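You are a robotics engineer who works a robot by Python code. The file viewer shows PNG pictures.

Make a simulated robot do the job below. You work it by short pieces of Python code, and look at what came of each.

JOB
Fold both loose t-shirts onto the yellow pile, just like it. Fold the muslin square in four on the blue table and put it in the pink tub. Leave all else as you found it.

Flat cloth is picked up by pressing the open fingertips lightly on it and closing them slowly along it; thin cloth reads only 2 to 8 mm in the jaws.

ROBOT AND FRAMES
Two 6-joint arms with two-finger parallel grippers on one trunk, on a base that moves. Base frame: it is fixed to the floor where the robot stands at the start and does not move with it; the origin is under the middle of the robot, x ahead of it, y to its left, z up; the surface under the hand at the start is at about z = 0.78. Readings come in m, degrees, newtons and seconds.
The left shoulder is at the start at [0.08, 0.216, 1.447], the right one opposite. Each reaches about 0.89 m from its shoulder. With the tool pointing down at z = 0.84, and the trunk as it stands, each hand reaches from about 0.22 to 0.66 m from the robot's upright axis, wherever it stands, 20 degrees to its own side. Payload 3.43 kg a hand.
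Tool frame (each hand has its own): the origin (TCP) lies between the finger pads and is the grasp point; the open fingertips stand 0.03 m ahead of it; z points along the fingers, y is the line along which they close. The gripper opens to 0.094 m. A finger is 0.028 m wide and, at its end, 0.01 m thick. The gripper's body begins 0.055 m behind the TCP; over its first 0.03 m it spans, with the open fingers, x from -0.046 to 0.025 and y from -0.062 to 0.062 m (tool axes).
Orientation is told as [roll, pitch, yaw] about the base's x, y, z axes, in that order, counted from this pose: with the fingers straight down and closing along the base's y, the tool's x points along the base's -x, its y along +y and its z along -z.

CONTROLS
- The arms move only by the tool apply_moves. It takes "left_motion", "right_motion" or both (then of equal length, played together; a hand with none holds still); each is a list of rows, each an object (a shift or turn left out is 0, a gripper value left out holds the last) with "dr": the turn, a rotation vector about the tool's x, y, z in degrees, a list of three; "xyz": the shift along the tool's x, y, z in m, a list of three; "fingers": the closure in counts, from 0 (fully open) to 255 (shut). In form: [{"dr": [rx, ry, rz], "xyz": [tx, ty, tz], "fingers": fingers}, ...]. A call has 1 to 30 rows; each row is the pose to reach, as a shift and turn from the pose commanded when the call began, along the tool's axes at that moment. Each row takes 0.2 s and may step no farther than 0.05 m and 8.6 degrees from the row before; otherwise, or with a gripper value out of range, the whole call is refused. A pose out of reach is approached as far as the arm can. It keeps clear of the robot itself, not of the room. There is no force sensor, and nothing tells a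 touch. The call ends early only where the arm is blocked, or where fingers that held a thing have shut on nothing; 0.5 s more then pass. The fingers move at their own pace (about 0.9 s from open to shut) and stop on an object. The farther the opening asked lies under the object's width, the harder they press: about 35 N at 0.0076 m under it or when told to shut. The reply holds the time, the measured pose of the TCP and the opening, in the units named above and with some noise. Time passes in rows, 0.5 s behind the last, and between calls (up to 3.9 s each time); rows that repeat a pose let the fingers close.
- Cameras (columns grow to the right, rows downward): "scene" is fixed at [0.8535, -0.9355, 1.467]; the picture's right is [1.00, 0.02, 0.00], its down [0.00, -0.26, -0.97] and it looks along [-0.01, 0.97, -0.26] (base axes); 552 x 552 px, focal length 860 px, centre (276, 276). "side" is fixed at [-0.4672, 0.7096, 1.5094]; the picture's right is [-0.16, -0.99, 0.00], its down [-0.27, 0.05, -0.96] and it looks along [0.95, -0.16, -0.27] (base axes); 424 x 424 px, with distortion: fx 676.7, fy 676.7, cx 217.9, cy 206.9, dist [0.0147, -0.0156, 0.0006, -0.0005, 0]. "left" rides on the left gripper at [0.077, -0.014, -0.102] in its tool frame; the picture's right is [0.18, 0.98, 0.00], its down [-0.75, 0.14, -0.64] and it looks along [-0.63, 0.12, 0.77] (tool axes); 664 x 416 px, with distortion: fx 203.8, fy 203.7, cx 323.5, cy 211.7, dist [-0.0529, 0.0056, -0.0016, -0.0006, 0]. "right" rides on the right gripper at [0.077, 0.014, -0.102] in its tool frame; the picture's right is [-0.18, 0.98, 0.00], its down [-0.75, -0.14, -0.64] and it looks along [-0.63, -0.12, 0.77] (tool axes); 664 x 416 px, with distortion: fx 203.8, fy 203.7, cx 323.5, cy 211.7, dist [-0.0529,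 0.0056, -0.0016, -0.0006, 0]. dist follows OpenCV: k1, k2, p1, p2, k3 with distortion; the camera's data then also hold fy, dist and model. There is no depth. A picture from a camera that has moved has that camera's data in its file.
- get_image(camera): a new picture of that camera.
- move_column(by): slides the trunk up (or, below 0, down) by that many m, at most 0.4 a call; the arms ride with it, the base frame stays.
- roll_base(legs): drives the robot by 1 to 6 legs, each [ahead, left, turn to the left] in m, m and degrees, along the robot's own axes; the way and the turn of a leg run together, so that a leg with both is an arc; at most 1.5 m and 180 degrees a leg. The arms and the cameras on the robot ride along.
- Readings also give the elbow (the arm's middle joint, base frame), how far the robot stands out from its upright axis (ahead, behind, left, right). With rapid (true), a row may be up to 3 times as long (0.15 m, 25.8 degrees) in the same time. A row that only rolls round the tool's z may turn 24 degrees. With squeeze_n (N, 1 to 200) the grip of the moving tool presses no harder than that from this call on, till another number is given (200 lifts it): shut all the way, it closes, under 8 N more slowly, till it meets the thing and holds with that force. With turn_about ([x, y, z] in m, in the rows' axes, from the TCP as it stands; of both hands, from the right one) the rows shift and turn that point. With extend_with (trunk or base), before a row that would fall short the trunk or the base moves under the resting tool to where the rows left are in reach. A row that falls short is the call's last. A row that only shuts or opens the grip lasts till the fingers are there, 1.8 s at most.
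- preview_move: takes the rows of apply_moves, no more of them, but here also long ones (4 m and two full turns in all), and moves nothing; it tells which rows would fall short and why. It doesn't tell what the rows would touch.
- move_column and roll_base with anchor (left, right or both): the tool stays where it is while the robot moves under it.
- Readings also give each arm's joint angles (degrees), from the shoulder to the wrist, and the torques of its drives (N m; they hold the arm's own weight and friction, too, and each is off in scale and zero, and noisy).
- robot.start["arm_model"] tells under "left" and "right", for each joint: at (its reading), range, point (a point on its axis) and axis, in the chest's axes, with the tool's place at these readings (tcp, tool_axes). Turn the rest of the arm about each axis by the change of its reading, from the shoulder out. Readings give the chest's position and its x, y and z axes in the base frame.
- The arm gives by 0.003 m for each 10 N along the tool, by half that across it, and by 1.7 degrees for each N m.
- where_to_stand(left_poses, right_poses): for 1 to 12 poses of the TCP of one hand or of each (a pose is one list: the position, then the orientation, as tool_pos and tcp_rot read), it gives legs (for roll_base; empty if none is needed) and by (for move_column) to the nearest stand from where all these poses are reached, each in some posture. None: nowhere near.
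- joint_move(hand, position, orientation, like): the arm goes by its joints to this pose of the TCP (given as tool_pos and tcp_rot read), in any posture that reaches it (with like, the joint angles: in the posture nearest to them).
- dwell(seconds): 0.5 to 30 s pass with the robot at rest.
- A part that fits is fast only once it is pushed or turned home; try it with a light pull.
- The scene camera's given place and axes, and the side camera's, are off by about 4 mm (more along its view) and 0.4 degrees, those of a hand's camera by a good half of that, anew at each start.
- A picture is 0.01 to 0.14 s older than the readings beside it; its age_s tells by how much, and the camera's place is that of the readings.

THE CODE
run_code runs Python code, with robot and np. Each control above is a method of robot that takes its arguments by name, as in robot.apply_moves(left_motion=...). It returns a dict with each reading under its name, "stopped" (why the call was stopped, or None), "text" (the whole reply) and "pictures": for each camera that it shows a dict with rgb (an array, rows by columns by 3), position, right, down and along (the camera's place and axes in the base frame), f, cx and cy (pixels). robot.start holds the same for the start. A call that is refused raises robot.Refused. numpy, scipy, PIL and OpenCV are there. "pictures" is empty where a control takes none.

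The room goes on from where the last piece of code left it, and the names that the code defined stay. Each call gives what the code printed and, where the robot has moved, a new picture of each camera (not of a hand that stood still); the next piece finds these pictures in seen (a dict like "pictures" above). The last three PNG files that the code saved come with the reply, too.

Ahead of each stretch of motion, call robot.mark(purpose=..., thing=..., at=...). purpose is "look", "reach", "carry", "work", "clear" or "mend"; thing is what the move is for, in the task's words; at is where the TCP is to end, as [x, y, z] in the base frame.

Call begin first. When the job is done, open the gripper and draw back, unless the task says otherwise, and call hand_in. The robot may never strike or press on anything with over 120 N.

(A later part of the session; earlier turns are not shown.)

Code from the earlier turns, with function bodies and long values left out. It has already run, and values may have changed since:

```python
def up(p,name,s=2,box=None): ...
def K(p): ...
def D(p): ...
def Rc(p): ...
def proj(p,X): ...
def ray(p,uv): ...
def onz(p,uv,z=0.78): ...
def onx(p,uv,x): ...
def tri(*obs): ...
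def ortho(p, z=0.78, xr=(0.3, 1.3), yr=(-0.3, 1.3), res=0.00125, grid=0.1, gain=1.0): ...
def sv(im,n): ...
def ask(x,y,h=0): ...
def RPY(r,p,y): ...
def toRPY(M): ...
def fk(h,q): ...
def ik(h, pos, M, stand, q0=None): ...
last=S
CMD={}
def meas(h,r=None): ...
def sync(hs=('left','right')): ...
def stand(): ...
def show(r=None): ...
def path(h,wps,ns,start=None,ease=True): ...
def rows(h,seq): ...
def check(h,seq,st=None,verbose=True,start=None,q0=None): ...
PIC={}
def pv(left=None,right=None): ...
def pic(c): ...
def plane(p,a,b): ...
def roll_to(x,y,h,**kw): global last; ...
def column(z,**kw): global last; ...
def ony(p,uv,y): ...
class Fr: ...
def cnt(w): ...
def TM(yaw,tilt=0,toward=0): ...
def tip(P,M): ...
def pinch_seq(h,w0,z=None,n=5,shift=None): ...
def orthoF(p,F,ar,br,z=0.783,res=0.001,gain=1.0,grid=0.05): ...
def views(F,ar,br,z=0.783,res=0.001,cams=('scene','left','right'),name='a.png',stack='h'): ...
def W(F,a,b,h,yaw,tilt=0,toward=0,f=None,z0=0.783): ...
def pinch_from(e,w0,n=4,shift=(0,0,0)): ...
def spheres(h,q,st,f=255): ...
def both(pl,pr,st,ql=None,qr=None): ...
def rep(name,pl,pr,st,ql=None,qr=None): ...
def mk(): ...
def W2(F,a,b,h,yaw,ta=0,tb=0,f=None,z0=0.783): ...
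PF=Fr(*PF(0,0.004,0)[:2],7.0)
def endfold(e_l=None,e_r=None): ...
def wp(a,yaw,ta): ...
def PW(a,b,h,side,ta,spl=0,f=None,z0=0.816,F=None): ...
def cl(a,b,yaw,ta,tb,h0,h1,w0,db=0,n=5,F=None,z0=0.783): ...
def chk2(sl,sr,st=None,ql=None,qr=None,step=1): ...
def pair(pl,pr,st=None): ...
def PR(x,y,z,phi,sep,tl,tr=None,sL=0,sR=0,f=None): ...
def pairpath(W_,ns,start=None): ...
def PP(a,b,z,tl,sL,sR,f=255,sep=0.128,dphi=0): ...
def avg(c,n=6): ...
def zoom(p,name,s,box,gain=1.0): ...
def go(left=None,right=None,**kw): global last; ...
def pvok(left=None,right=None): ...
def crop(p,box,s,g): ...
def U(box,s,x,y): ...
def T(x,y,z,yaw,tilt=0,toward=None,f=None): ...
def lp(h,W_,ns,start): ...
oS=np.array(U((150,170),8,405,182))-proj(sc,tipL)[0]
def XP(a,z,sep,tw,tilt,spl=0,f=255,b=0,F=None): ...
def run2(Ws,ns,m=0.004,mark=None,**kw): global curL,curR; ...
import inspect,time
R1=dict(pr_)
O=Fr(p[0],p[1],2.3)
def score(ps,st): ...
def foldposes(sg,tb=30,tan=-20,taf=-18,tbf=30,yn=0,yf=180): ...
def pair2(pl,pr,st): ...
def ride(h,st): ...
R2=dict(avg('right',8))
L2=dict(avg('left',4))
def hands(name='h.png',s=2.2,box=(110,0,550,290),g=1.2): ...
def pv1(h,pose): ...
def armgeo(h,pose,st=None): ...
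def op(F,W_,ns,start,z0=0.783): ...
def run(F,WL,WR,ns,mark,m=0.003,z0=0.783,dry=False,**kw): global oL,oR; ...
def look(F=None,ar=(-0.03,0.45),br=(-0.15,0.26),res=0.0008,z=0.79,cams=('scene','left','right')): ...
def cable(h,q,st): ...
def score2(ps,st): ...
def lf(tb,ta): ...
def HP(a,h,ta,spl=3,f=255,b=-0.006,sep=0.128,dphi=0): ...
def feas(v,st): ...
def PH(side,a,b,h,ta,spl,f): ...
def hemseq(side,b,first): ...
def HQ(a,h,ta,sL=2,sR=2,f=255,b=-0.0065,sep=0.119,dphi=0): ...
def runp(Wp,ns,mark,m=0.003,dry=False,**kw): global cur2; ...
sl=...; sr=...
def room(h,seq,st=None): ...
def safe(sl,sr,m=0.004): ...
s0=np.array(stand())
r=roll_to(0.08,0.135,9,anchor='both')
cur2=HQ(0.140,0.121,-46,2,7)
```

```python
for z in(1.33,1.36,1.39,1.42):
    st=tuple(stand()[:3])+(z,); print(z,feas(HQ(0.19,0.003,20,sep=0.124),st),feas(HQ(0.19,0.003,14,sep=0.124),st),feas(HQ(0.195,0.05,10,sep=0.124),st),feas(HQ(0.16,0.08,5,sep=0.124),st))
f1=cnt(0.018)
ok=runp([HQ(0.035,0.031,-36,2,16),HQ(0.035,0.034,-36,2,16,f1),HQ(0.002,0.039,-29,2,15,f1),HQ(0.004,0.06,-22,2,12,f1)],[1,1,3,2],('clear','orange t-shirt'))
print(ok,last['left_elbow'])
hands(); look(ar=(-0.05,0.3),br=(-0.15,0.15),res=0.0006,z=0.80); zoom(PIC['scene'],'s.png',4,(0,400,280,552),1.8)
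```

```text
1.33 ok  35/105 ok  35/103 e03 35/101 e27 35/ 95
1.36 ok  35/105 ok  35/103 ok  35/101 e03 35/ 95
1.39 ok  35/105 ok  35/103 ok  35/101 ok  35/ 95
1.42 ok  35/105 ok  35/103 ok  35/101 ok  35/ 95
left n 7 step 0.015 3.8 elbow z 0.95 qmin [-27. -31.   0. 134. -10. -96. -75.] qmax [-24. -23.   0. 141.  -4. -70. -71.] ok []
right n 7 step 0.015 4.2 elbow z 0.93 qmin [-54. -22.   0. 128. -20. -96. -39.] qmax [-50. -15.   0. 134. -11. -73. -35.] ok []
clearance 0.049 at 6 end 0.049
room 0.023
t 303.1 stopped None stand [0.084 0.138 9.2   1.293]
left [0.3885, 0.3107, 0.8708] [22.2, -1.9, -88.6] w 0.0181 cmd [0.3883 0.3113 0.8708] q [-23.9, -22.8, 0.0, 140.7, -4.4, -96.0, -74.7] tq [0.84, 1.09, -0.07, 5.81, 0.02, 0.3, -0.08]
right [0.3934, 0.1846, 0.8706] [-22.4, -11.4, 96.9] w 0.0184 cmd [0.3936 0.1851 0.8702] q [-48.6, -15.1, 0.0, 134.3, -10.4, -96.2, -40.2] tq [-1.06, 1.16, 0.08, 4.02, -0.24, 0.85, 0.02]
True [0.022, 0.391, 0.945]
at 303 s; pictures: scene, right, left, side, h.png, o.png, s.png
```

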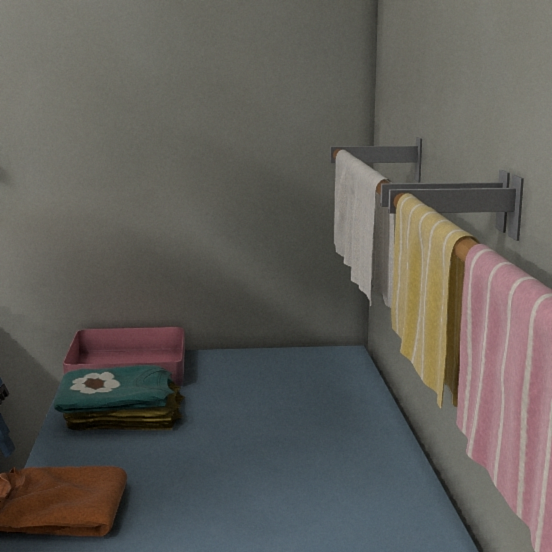

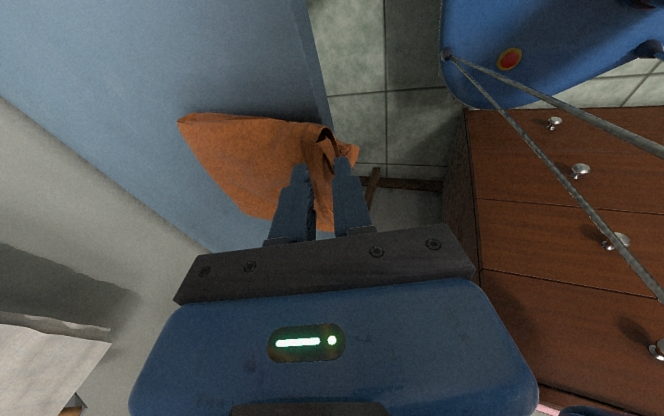

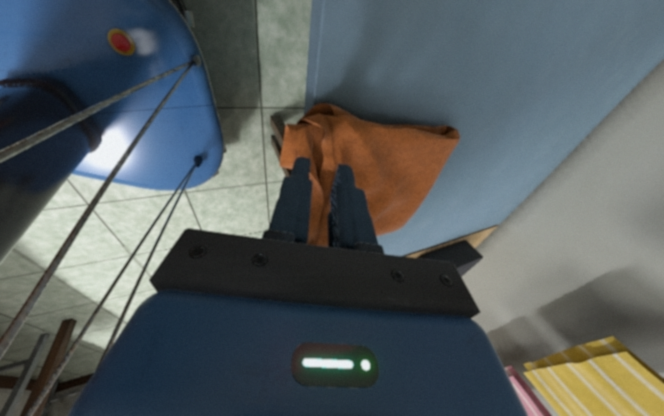

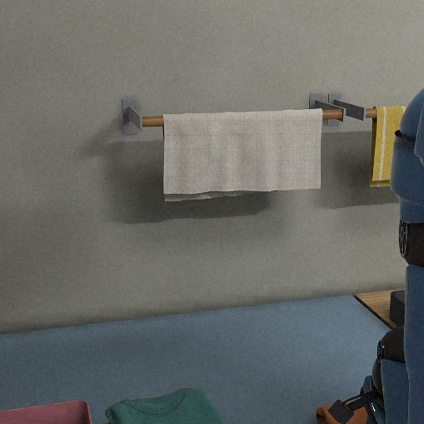

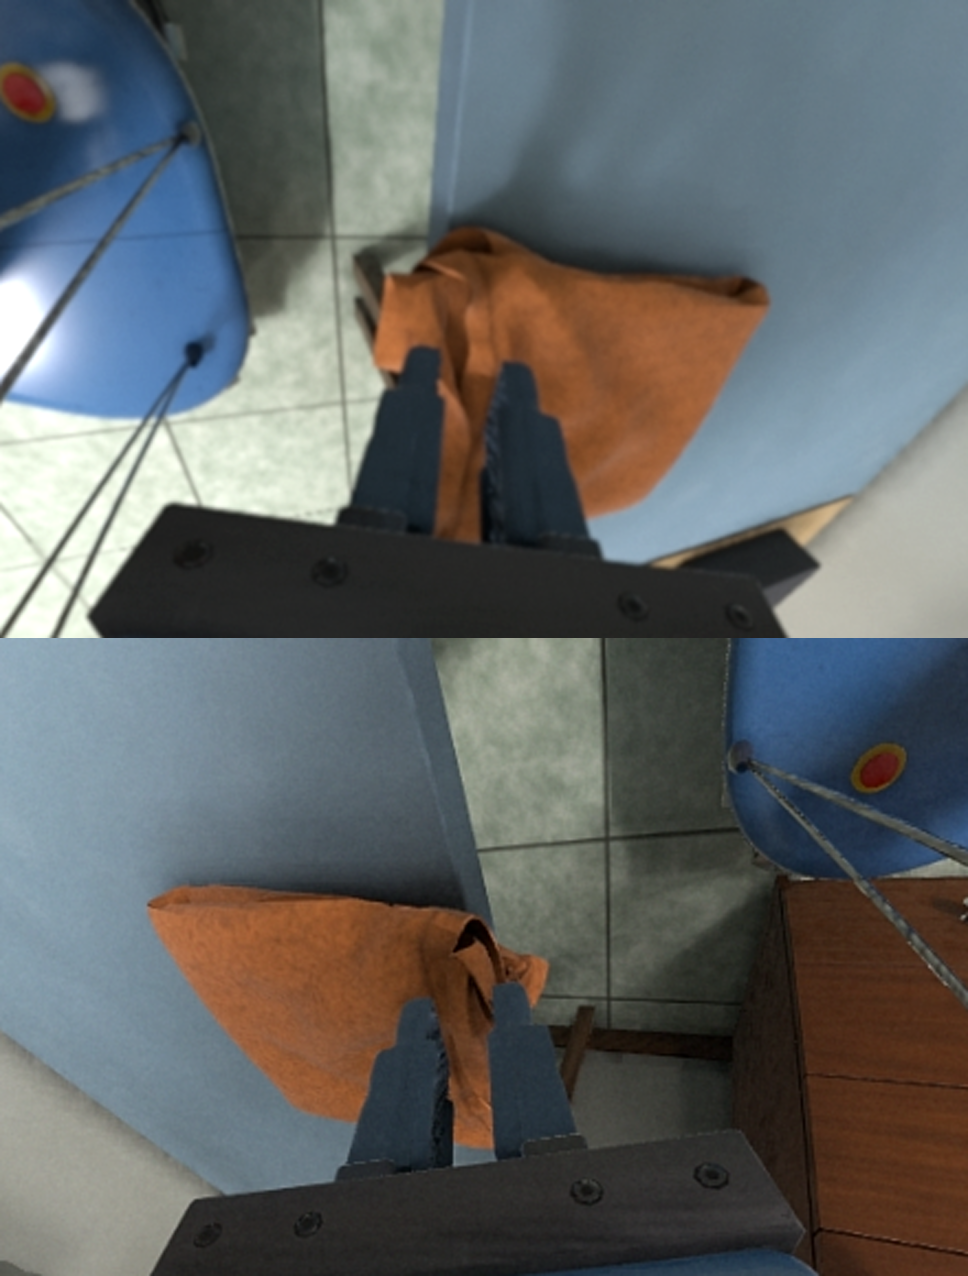

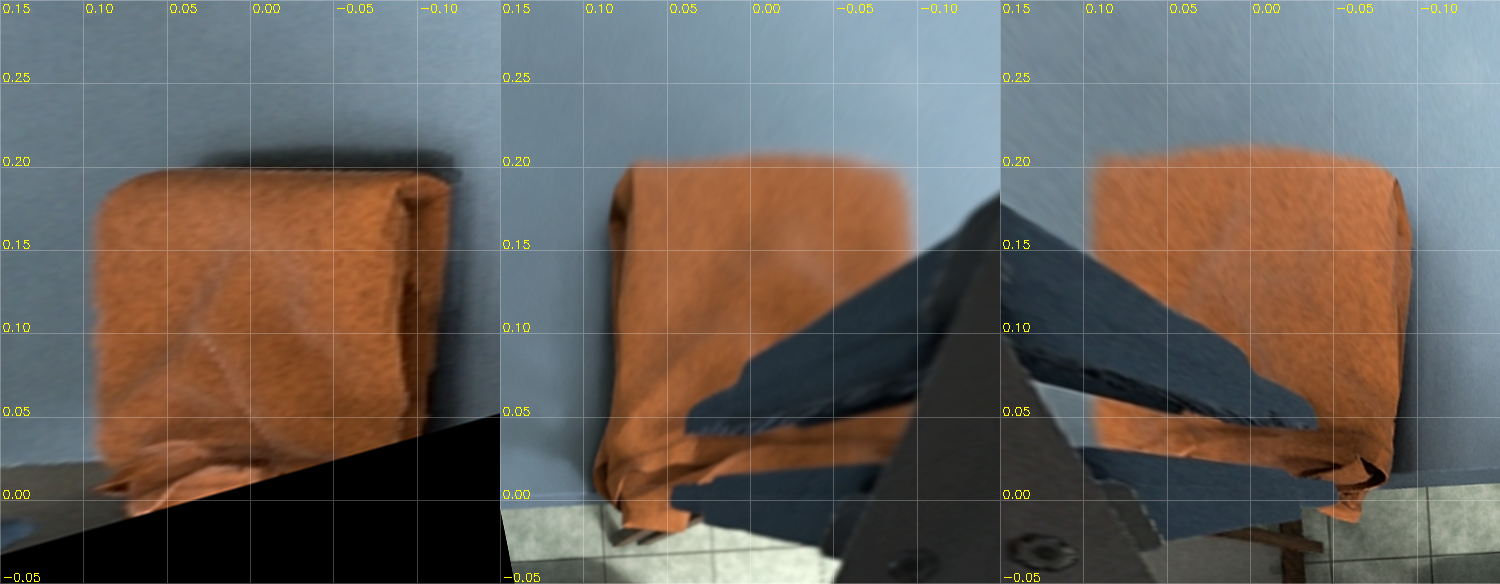

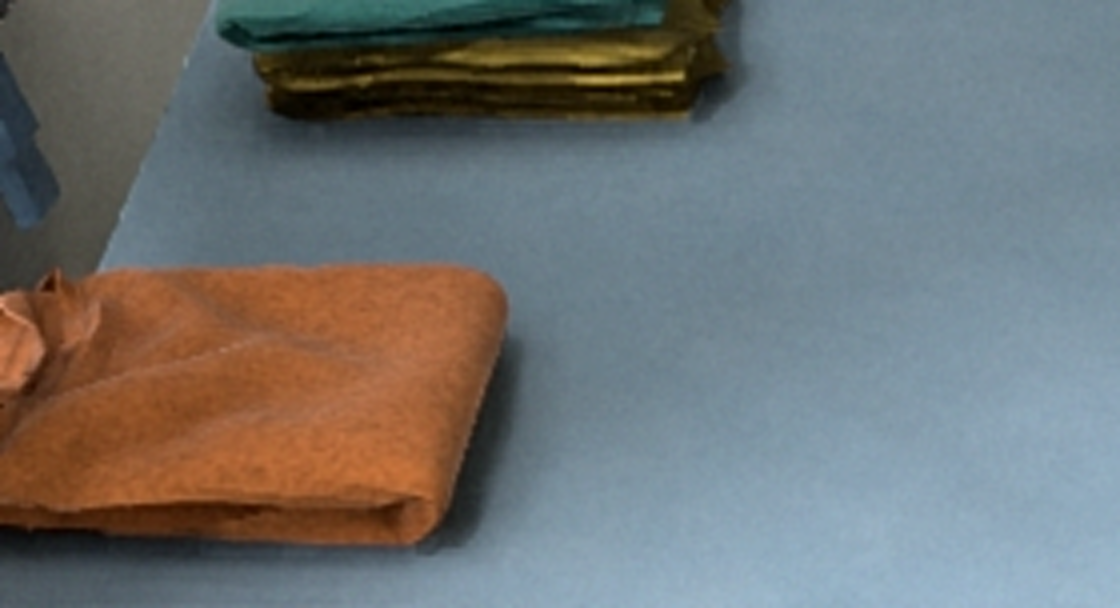

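```python
robot.mark(purpose='reach',thing='orange t-shirt',at=O(0.19,-0.067,0.82).tolist())
r=column(1.385); print(r['stopped'])
t=CMD['left'][0]+0.03*CMD['left'][1][:,2]; cur2[2]=t[2]; print(t[2]-0.783)
w0=0.042; kw=dict(b=-0.005,sep=0.126)
ok=runp([HQ(0.10,0.10,-2,2,5,cnt(0.035),**kw),HQ(0.178,0.05,16,2,2,cnt(w0),**kw)],[5,5],('reach','orange t-shirt'))
hands(); look(ar=(0.05,0.3),br=(-0.15,0.15),res=0.0006,z=0.795,cams=('left','right'))
```

```text
t 304.8 stopped None stand [0.084 0.138 9.2   1.385]
left [0.3888, 0.3107, 0.9613] [22.1, -1.9, -88.6] w 0.0181 cmd [0.3888 0.3107 0.9613] q [-23.9, -22.8, 0.0, 140.5, -4.4, -95.9, -74.7] tq [0.42, 1.15, -0.07, 6.12, -0.11, 0.2, -0.05]
right [0.3927, 0.1846, 0.9616] [-22.4, -11.4, 96.9] w 0.0184 cmd [0.3927 0.1846 0.9616] q [-48.7, -15.2, 0.0, 134.3, -10.4, -96.1, -40.0] tq [-1.41, 1.32, 0.03, 4.45, -0.22, 0.61, -0.04]
None
0.15051942279396768
left n 10 step 0.024 4.3 elbow z 1.02 qmin [ -21.  -17.    0.   68.   -2. -112.  -83.] qmax [ -13.   26.    0.  136.    4. -101.  -77.] ok []
right n 10 step 0.026 4.6 elbow z 1.02 qmin [ -44.  -11.    0.   67.   -7. -109.  -61.] qmax [ -20.   26.    0.  130.    9. -100.  -43.] ok []
clearance 0.037 at 9 end 0.037
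room 0.083
t 308.4 stopped None stand [0.084 0.138 9.2   1.385]
left [0.5808, 0.3246, 0.8632] [-16.1, -1.7, -87.3] w 0.0428 cmd [0.5814 0.3241 0.8618] q [-12.6, 26.2, 0.0, 67.7, 3.5, -109.6, -83.4] tq [0.48, 16.05, -0.08, 5.75, 0.11, -0.48, 0.02]
right [0.5874, 0.1956, 0.8623] [15.9, -1.8, 91.7] w 0.0405 cmd [0.5865 0.1961 0.8618] q [-20.2, 26.9, 0.0, 66.4, 9.2, -106.5, -61.0] tq [-0.77, 9.84, -0.1, 3.67, 0.27, 0.11, 0.02]
at 308 s; pictures: scene, right, left, side, h.png, o.png
```

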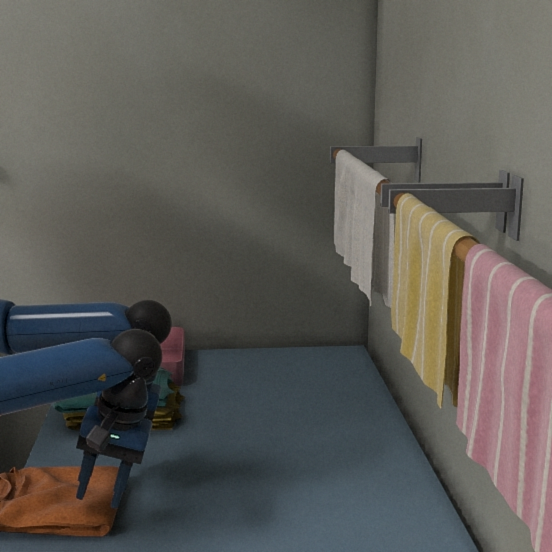

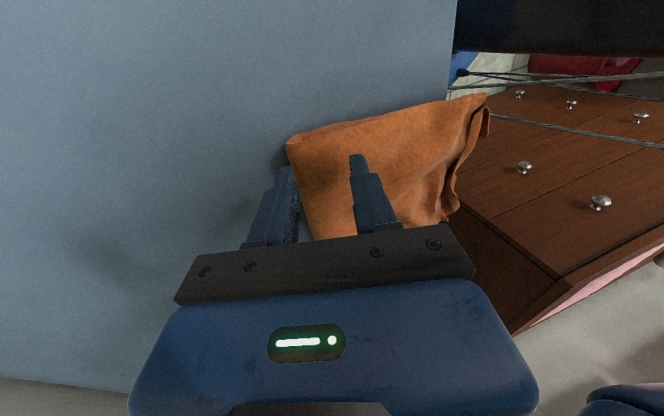

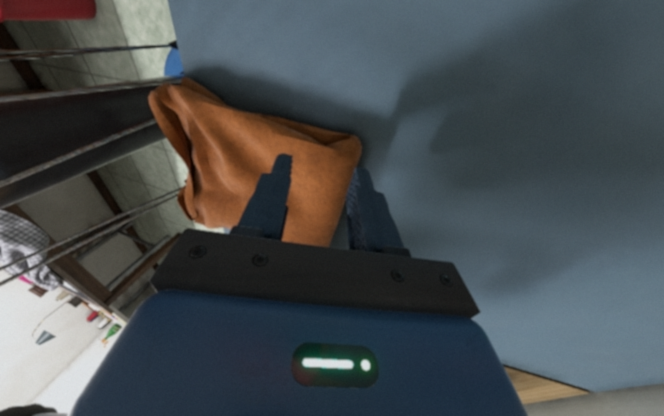

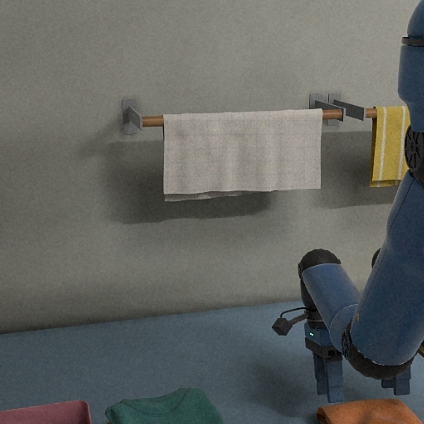

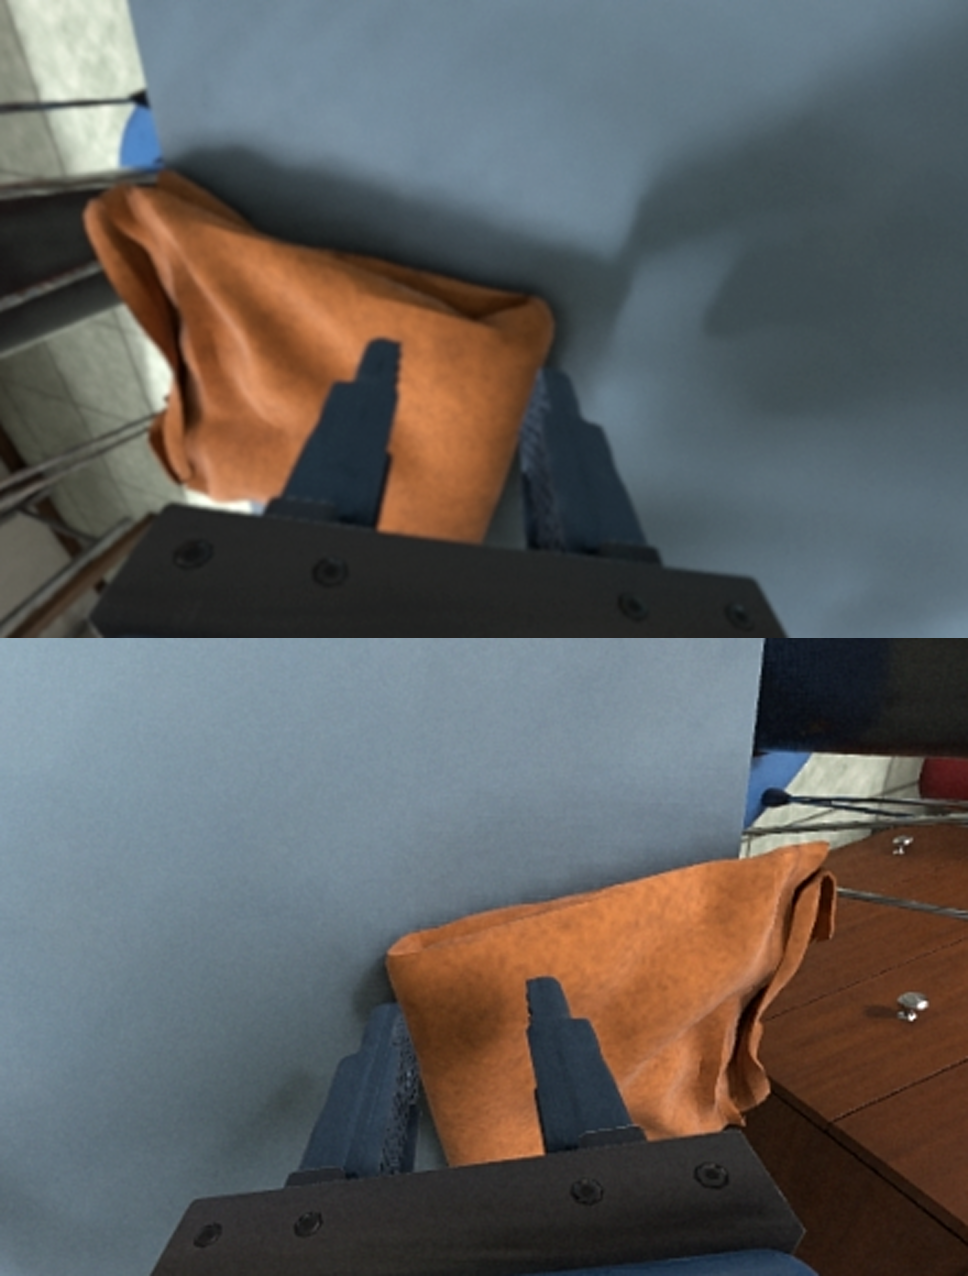

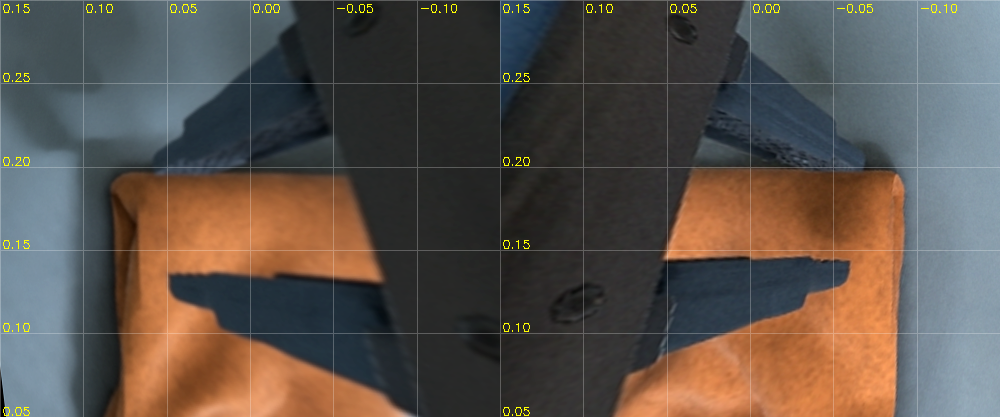

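```python
Wp=[HQ(0.185,0.022,20,2,2,cnt(w0),**kw),HQ(0.184,0.0085,20,2,2,cnt(w0),**kw)]; ns=[2,2]
for x in np.linspace(w0,0.016,6)[1:]:
    k=(w0-x)/(w0-0.01); Wp.append(HQ(0.184-0.005*k,0.0085-0.005*k,20,2,2,cnt(x),**kw)); ns.append(1)
Wp+= [HQ(0.179,0.0035,20,2,2,255,**kw)]*2; ns+=[1,1]
print(runp(Wp,ns,('reach','orange t-shirt')))
hands(); zoom(avg('scene',3),'s.png',4,(0,400,280,552),1.8)
```

```text
left n 11 step 0.018 2.8 elbow z 1.09 qmin [ -12.   29.    0.   49.    4. -107.  -84.] qmax [ -12.   32.    0.   59.    4. -101.  -84.] ok []
right n 11 step 0.018 2.8 elbow z 1.09 qmin [ -20.   30.    0.   49.   10. -104.  -63.] qmax [-19.  32.   0.  58.  11. -98. -62.] ok []
clearance 0.037 at 0 end 0.037
room 0.141
t 311.0 stopped None stand [0.084 0.138 9.2   1.385]
left [0.5833, 0.3243, 0.818] [-20.2, -1.9, -87.0] w 0.0082 cmd [0.5844 0.3242 0.8147] q [-12.3, 31.6, 0.0, 49.4, 4.0, -101.0, -84.1] tq [0.36, 14.46, -0.06, 4.24, 0.08, -0.4, -0.02]
right [0.5906, 0.1961, 0.8184] [20.0, -2.0, 91.6] w 0.0087 cmd [0.5895 0.1962 0.8147] q [-19.3, 32.2, 0.0, 48.6, 10.7, -97.9, -63.7] tq [-1.13, 9.27, -0.05, 2.97, -0.2, 0.34, 0.06]
True
at 311 s; pictures: scene, right, left, side, h.png, s.png
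```

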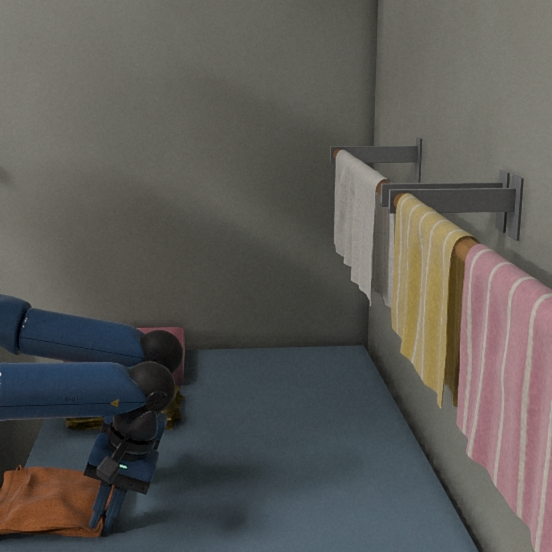

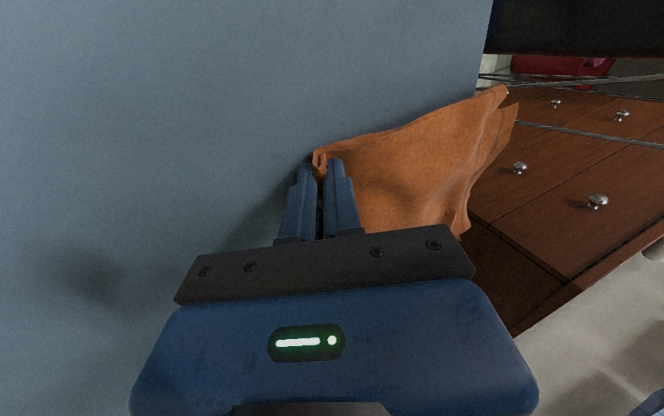

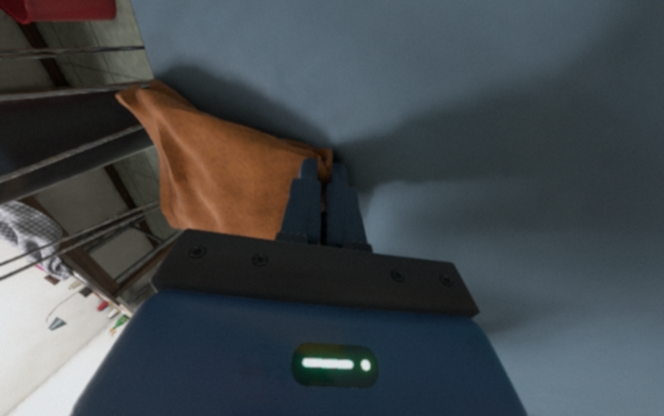

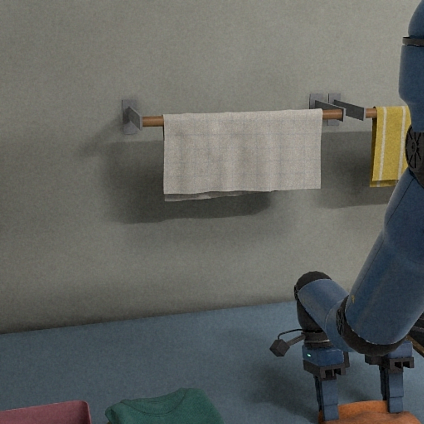

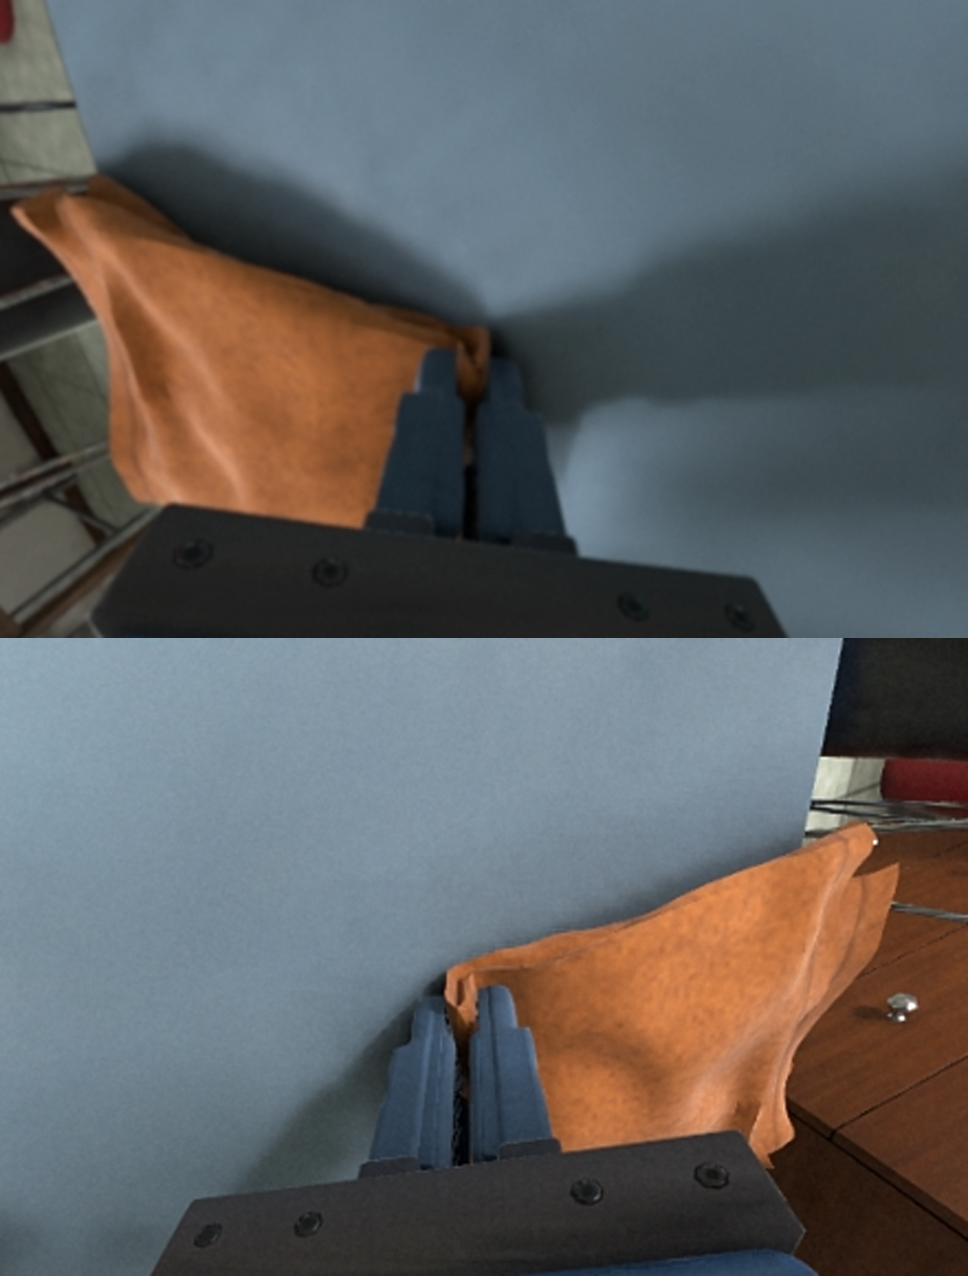

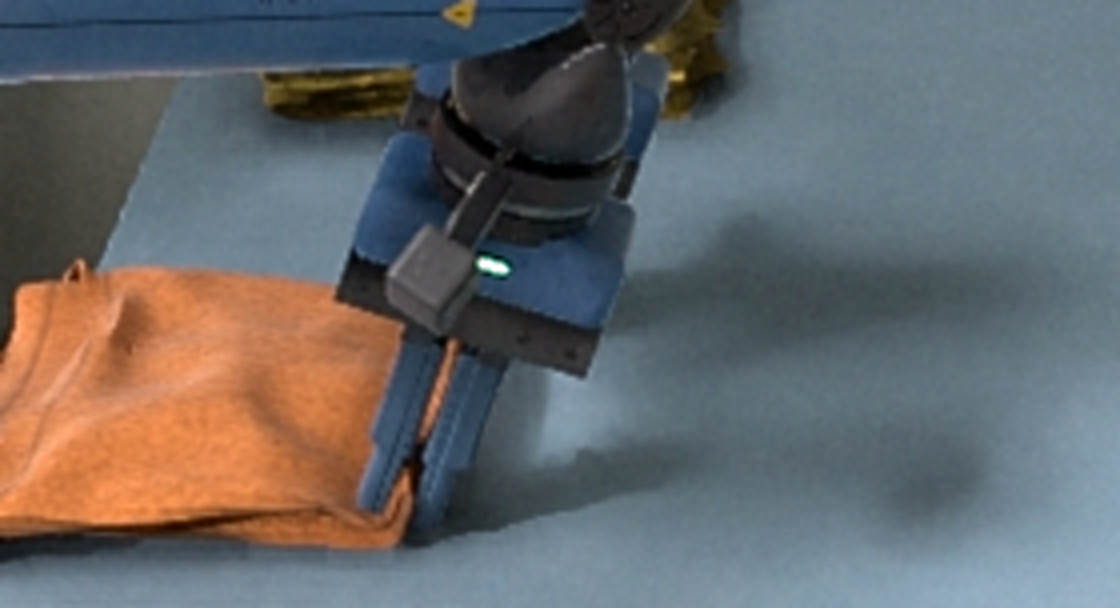

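```python
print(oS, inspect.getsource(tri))
ps=PIC['scene']
X=tri((L2,(425.0,135.0)),(ps,(95+3,383-3.9))); print(X, PF.inv(X[0] if isinstance(X,tuple) else X))
sv(np.hstack([orthoF(L2,PF,(-0.18,0.18),(-0.15,0.15),z=0.845,res=0.0006,gain=1.3),orthoF(L2,PF,(-0.18,0.18),(-0.15,0.15),z=0.82,res=0.0006,gain=1.3),orthoF(ps,PF,(-0.18,0.18),(-0.15,0.15),z=0.845,res=0.0006,gain=1.7)]),'o.png')
S2=(0.168,0.116,42,1.46); top=0.848
def PQ(a,h,tl,sL=2,sR=2,f=255,b=0.002): return PP(a,b,top+h,tl,sL,sR,f,0.126)
for z in(1.43,1.46,1.5):
  for sL,sR in((2,2),(8,2),(2,8),(10,10)):
    print(z,sL,sR,' '.join(feas(v,S2[:3]+(z,)) for v in(PQ(0.13,0.22,-20,sL,sR),PQ(0.095,0.18,-22,sL,sR),PQ(-0.015,0.10,-34,sL,sR),PQ(-0.082,0.02,-42,sL,sR),PQ(-0.12,0.03,-26,sL,sR))))
```

```text
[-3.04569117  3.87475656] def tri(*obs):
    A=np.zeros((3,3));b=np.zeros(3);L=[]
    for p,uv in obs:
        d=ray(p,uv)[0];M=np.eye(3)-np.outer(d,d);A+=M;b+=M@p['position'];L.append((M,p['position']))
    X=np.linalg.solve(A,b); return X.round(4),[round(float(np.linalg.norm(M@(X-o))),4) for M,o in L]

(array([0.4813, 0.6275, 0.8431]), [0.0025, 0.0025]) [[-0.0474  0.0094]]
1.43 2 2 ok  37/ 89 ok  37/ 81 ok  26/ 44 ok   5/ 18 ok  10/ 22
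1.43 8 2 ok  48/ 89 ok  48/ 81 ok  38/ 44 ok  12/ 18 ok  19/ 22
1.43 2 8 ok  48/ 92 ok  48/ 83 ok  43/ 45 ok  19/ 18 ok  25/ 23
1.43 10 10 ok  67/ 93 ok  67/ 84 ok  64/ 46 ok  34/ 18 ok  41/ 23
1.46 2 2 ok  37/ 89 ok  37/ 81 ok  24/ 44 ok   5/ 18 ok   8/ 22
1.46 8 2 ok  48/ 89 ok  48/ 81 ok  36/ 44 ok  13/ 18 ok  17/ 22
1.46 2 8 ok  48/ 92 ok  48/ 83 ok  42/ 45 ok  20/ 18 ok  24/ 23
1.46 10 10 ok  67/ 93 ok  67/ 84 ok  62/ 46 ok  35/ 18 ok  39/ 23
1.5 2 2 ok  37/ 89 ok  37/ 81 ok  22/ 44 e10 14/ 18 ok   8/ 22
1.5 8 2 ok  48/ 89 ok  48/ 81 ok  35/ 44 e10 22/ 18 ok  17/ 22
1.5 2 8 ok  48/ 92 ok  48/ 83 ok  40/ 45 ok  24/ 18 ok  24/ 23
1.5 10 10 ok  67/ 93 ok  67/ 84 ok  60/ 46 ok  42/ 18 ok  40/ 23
at 311 s; pictures: o.png
```

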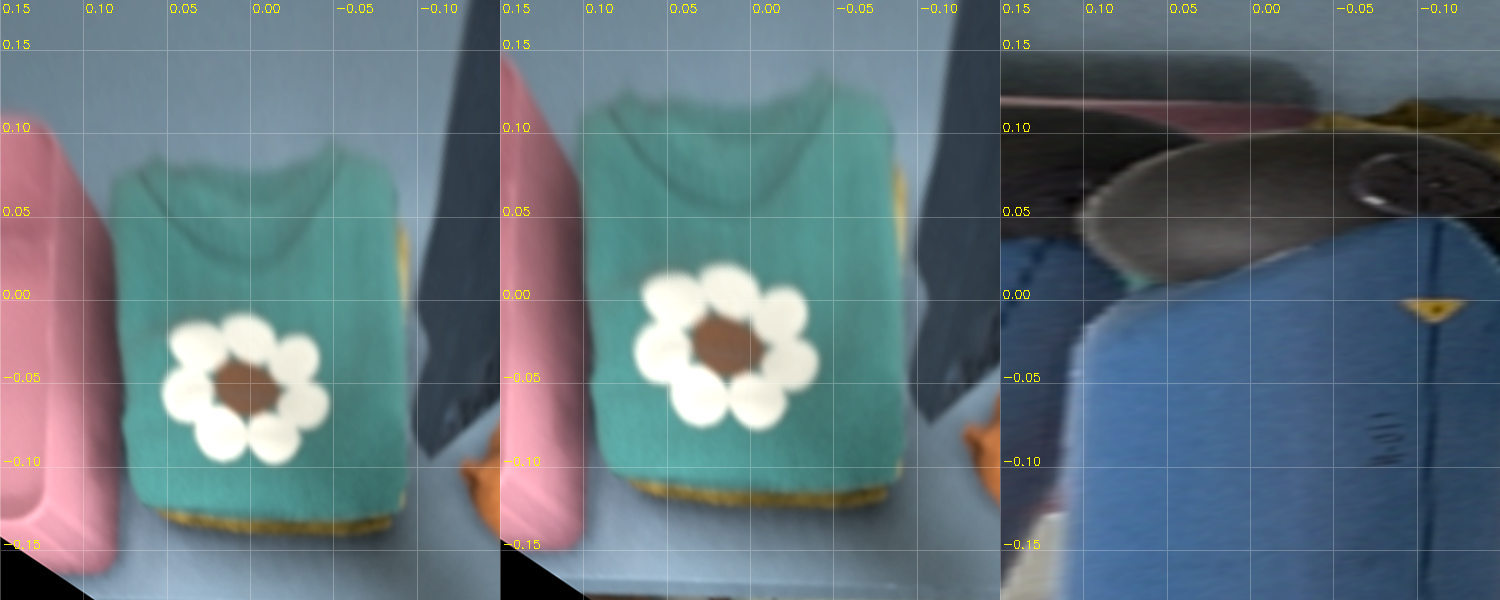

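```python
ok=runp([HQ(0.176,0.04,12,2,2,**kw),HQ(0.16,0.11,-6,2,2,**kw),HQ(0.14,0.18,-22,3,3,**kw)],[2,4,4],('carry','orange t-shirt'))
if ok:
    r=column(1.5); print(r['stopped'])
zoom(avg('scene',3),'s.png',3,(0,270,300,552),1.8); zoom(avg('side',3),'d.png',4,(200,180,424,424),1.5); hands()
```

```text
left n 10 step 0.019 4.6 elbow z 1.02 qmin [ -15.    1.    0.   62.   -0. -108.  -84.] qmax [ -13.   26.    0.  125.    4. -104.  -82.] ok []
right n 10 step 0.019 4.6 elbow z 1.03 qmin [ -34.    5.    0.   61.  -12. -107.  -62.] qmax [ -20.   27.    0.  120.    9. -101.  -55.] ok []
clearance 0.037 at 0 end 0.041
room 0.096
t 313.7 stopped None stand [0.084 0.138 9.2   1.385]
left [0.5233, 0.3224, 0.992] [21.8, -2.6, -88.8] w 0.0074 cmd [0.5239 0.3223 0.9908] q [-15.2, 1.3, 0.0, 125.2, -0.3, -104.5, -82.3] tq [0.41, 8.99, -0.13, 5.48, -0.08, 0.28, 0.01]
right [0.5296, 0.1932, 0.9911] [-21.9, -2.5, 93.3] w 0.0078 cmd [0.5291 0.1933 0.9908] q [-33.9, 5.9, 0.0, 119.4, -12.4, -106.2, -55.3] tq [-0.99, 6.49, 0.22, 4.22, -0.16, 0.65, 0.04]
t 316.0 stopped None stand [0.084 0.138 9.2   1.5  ]
left [0.5226, 0.3225, 1.1071] [21.8, -2.6, -88.8] w 0.0074 cmd [0.5226 0.3225 1.1071] q [-15.2, 1.3, 0.0, 125.2, -0.3, -104.5, -82.3] tq [0.28, 8.27, -0.04, 5.95, -0.12, 0.28, 0.01]
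right [0.5291, 0.1931, 1.1065] [-22.3, -2.5, 93.4] w 0.0078 cmd [0.5291 0.1931 1.1065] q [-34.0, 5.8, 0.0, 119.5, -12.7, -105.9, -55.3] tq [-0.68, 5.79, -0.03, 4.43, -0.35, 0.61, -0.06]
None
at 317 s; pictures: scene, right, left, side, s.png, d.png, h.png
```

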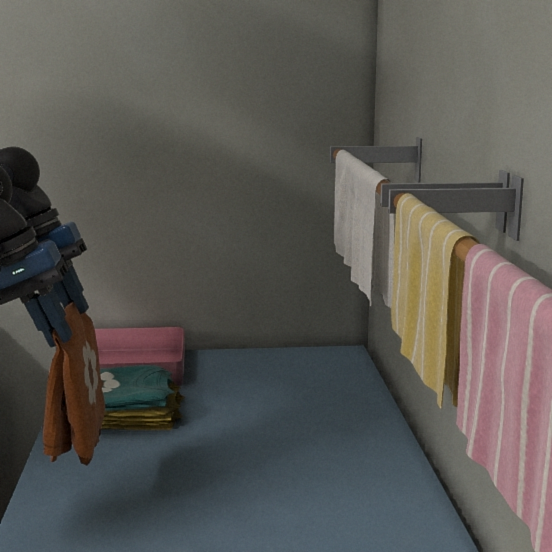

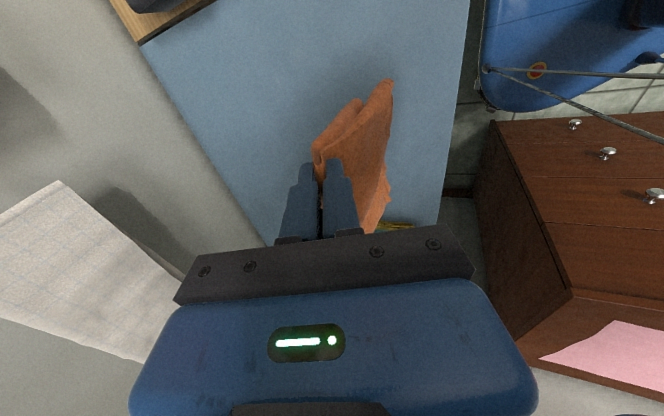

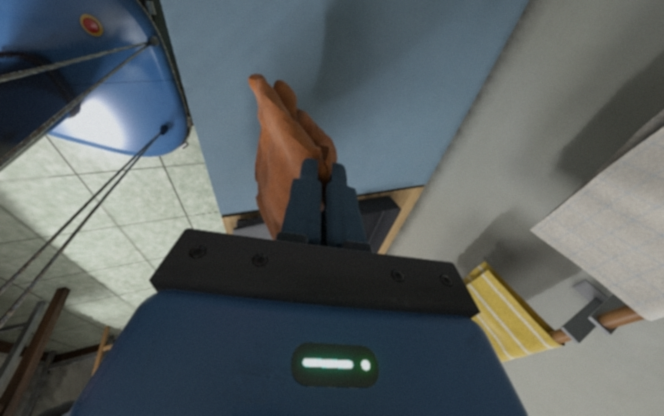

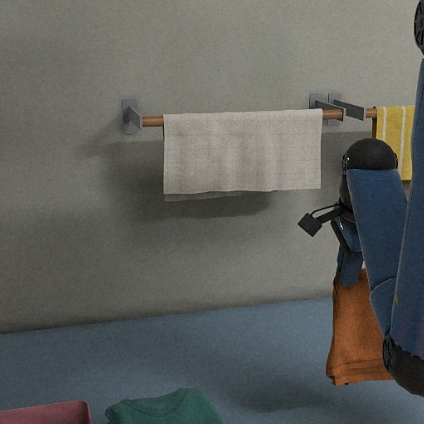

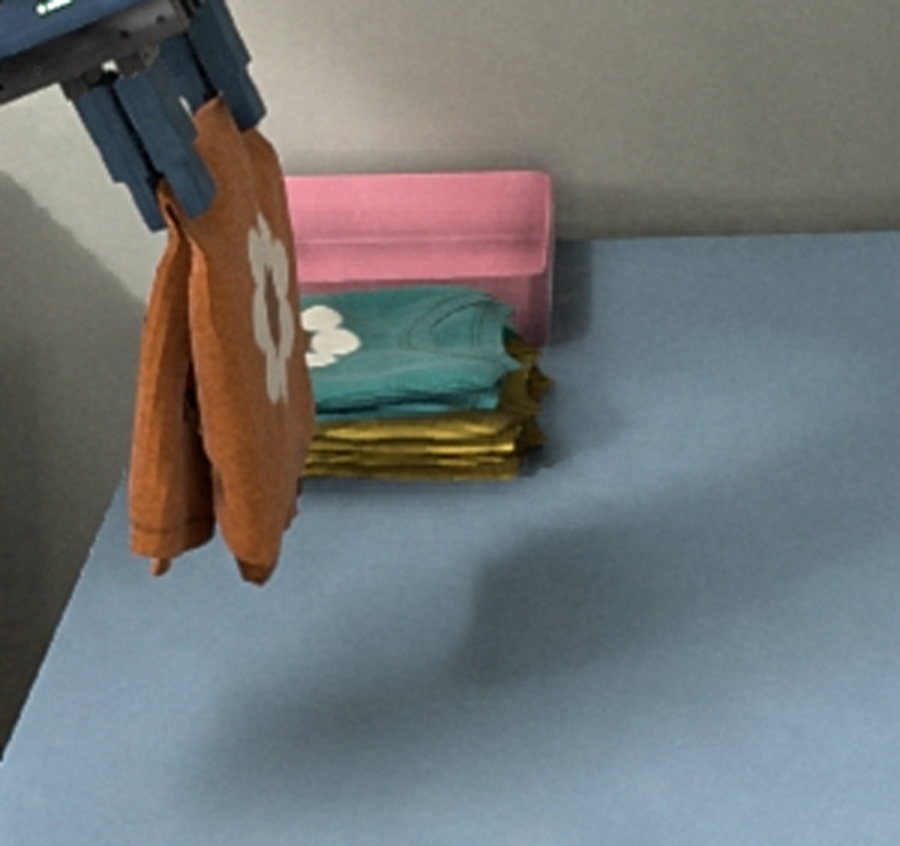

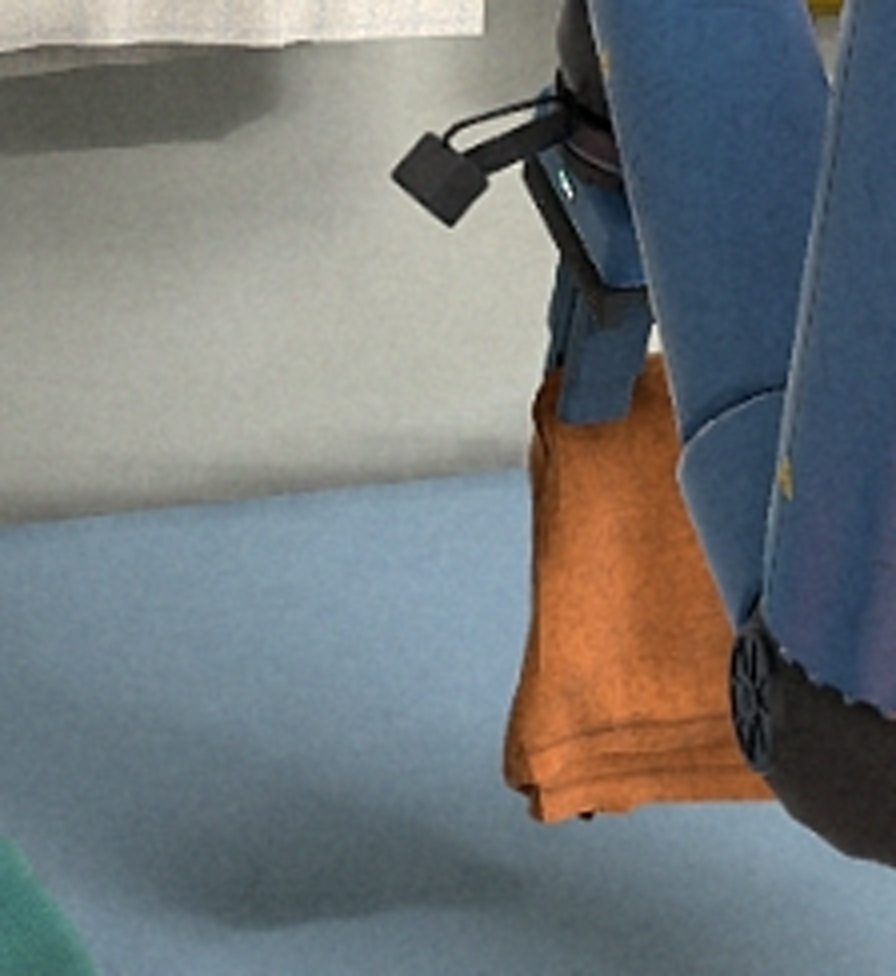

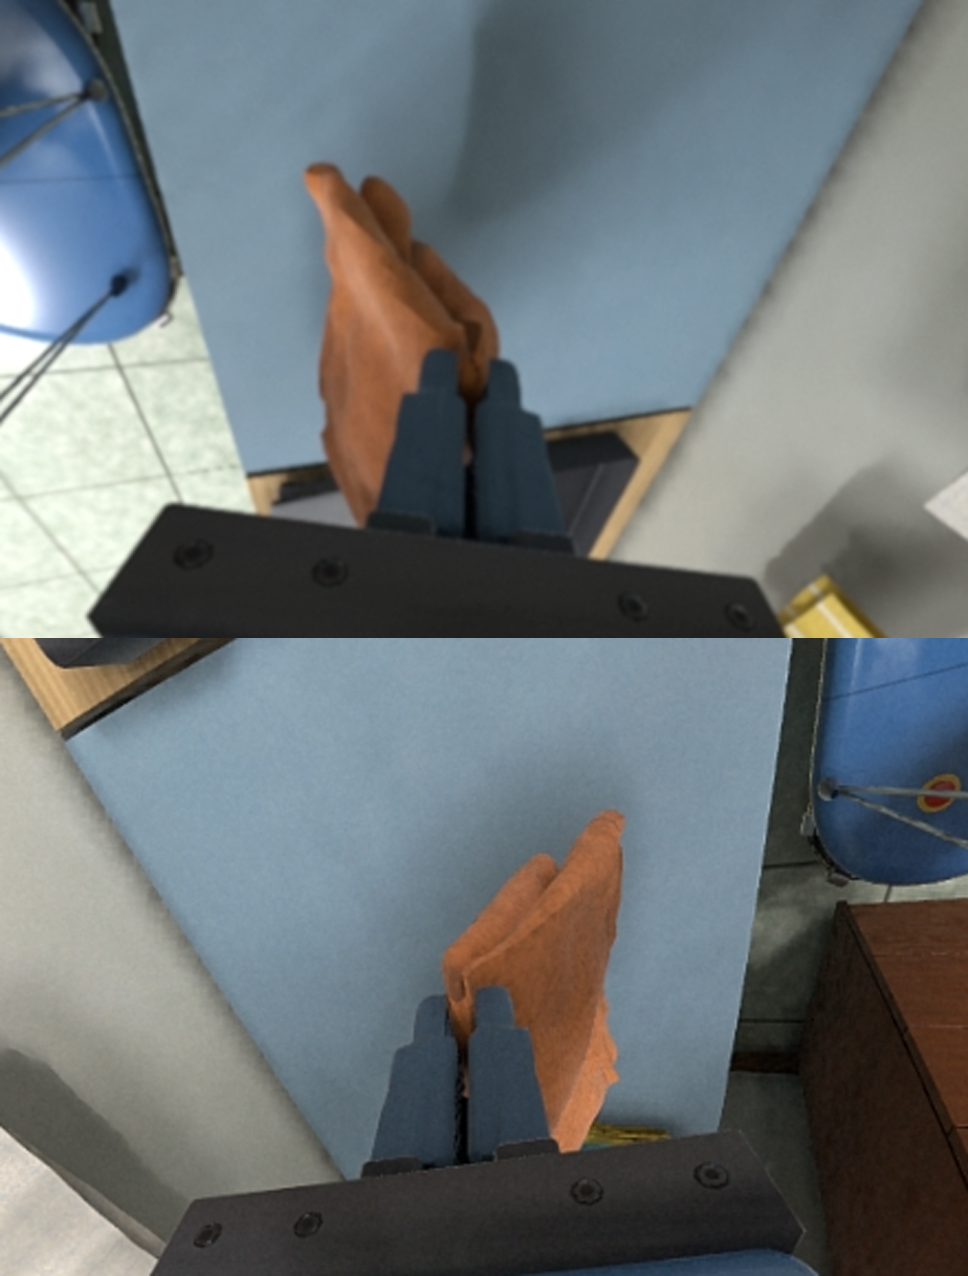

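```python
top=0.845
robot.mark(purpose='carry',thing='orange t-shirt',at=PF(0.13,-0.06,1.09).tolist())
s0=np.array(stand()); r=roll_to(0.168,0.116,42); print(r['stopped'])
tl=CMD['left'][0]+0.03*CMD['left'][1][:,2]; tr=CMD['right'][0]+0.03*CMD['right'][1][:,2]; c=(tl+tr)/2; d=tl-tr
cur2=[c[0],c[1],c[2],np.degrees(np.arctan2(d[1],d[0]))-90,np.linalg.norm(d),-22,-22,3,3,255]; print(np.round(cur2,3))
cur2[4]=0.126
print(runp([PQ(0.135,0.222,-22,3,4)],[9],('carry','orange t-shirt')))
zoom(avg('scene',3),'s.png',4,(0,230,260,470),1.8); zoom(avg('side',3),'d.png',4,(0,200,260,424),1.5); hands()
```

```text
t 319.1 stopped None stand [ 0.164  0.116 42.     1.5  ]
left [0.4349, 0.5119, 1.108] [21.9, -2.6, -56.0] w 0.0074 cmd [0.4349 0.5119 1.108 ] q [-15.2, 1.3, 0.0, 125.3, -0.3, -104.5, -82.5] tq [0.45, 8.76, -0.09, 5.73, -0.2, 0.32, 0.1]
right [0.5108, 0.4069, 1.1074] [-22.4, -2.6, 126.3] w 0.0078 cmd [0.5108 0.4069 1.1074] q [-34.1, 5.8, 0.0, 119.6, -12.7, -106.0, -55.3] tq [-1.37, 5.45, -0.07, 4.2, -0.27, 0.73, 0.02]
None
[ 4.8200e-01  4.6600e-01  1.0800e+00  3.5988e+01  1.2700e-01 -2.2000e+01
 -2.2000e+01  3.0000e+00  3.0000e+00  2.5500e+02]
left n 9 step 0.032 3.2 elbow z 1.14 qmin [ -13.    6.    0.   47.    2. -103. -122.] qmax [ -4.  49.   0. 120.  14. -79. -86.] ok []
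right n 9 step 0.026 3.2 elbow z 1.15 qmin [ -32.    9.    0.   61.  -17. -105.  -54.] qmax [-26.  42.   0. 115. -12. -88. -31.] ok []
clearance 0.041 at 0 end 0.043
room 0.177
t 322.6 stopped None stand [ 0.165  0.116 42.     1.5  ]
left [0.6452, 0.7063, 1.0941] [21.9, -3.0, -83.8] w 0.0074 cmd [0.6443 0.7051 1.0948] q [-4.4, 48.6, 0.0, 47.5, 14.0, -78.8, -121.5] tq [0.52, 23.44, -0.14, 6.14, 0.33, 0.21, -0.11]
right [0.6612, 0.5773, 1.093] [-21.8, -3.6, 98.6] w 0.0078 cmd [0.6601 0.5764 1.0947] q [-26.0, 41.2, 0.0, 61.2, -16.9, -88.0, -31.4] tq [-0.79, 12.9, 0.32, 4.33, -0.43, 0.56, 0.06]
True
at 325 s; pictures: scene, right, left, side, s.png, d.png, h.png
```

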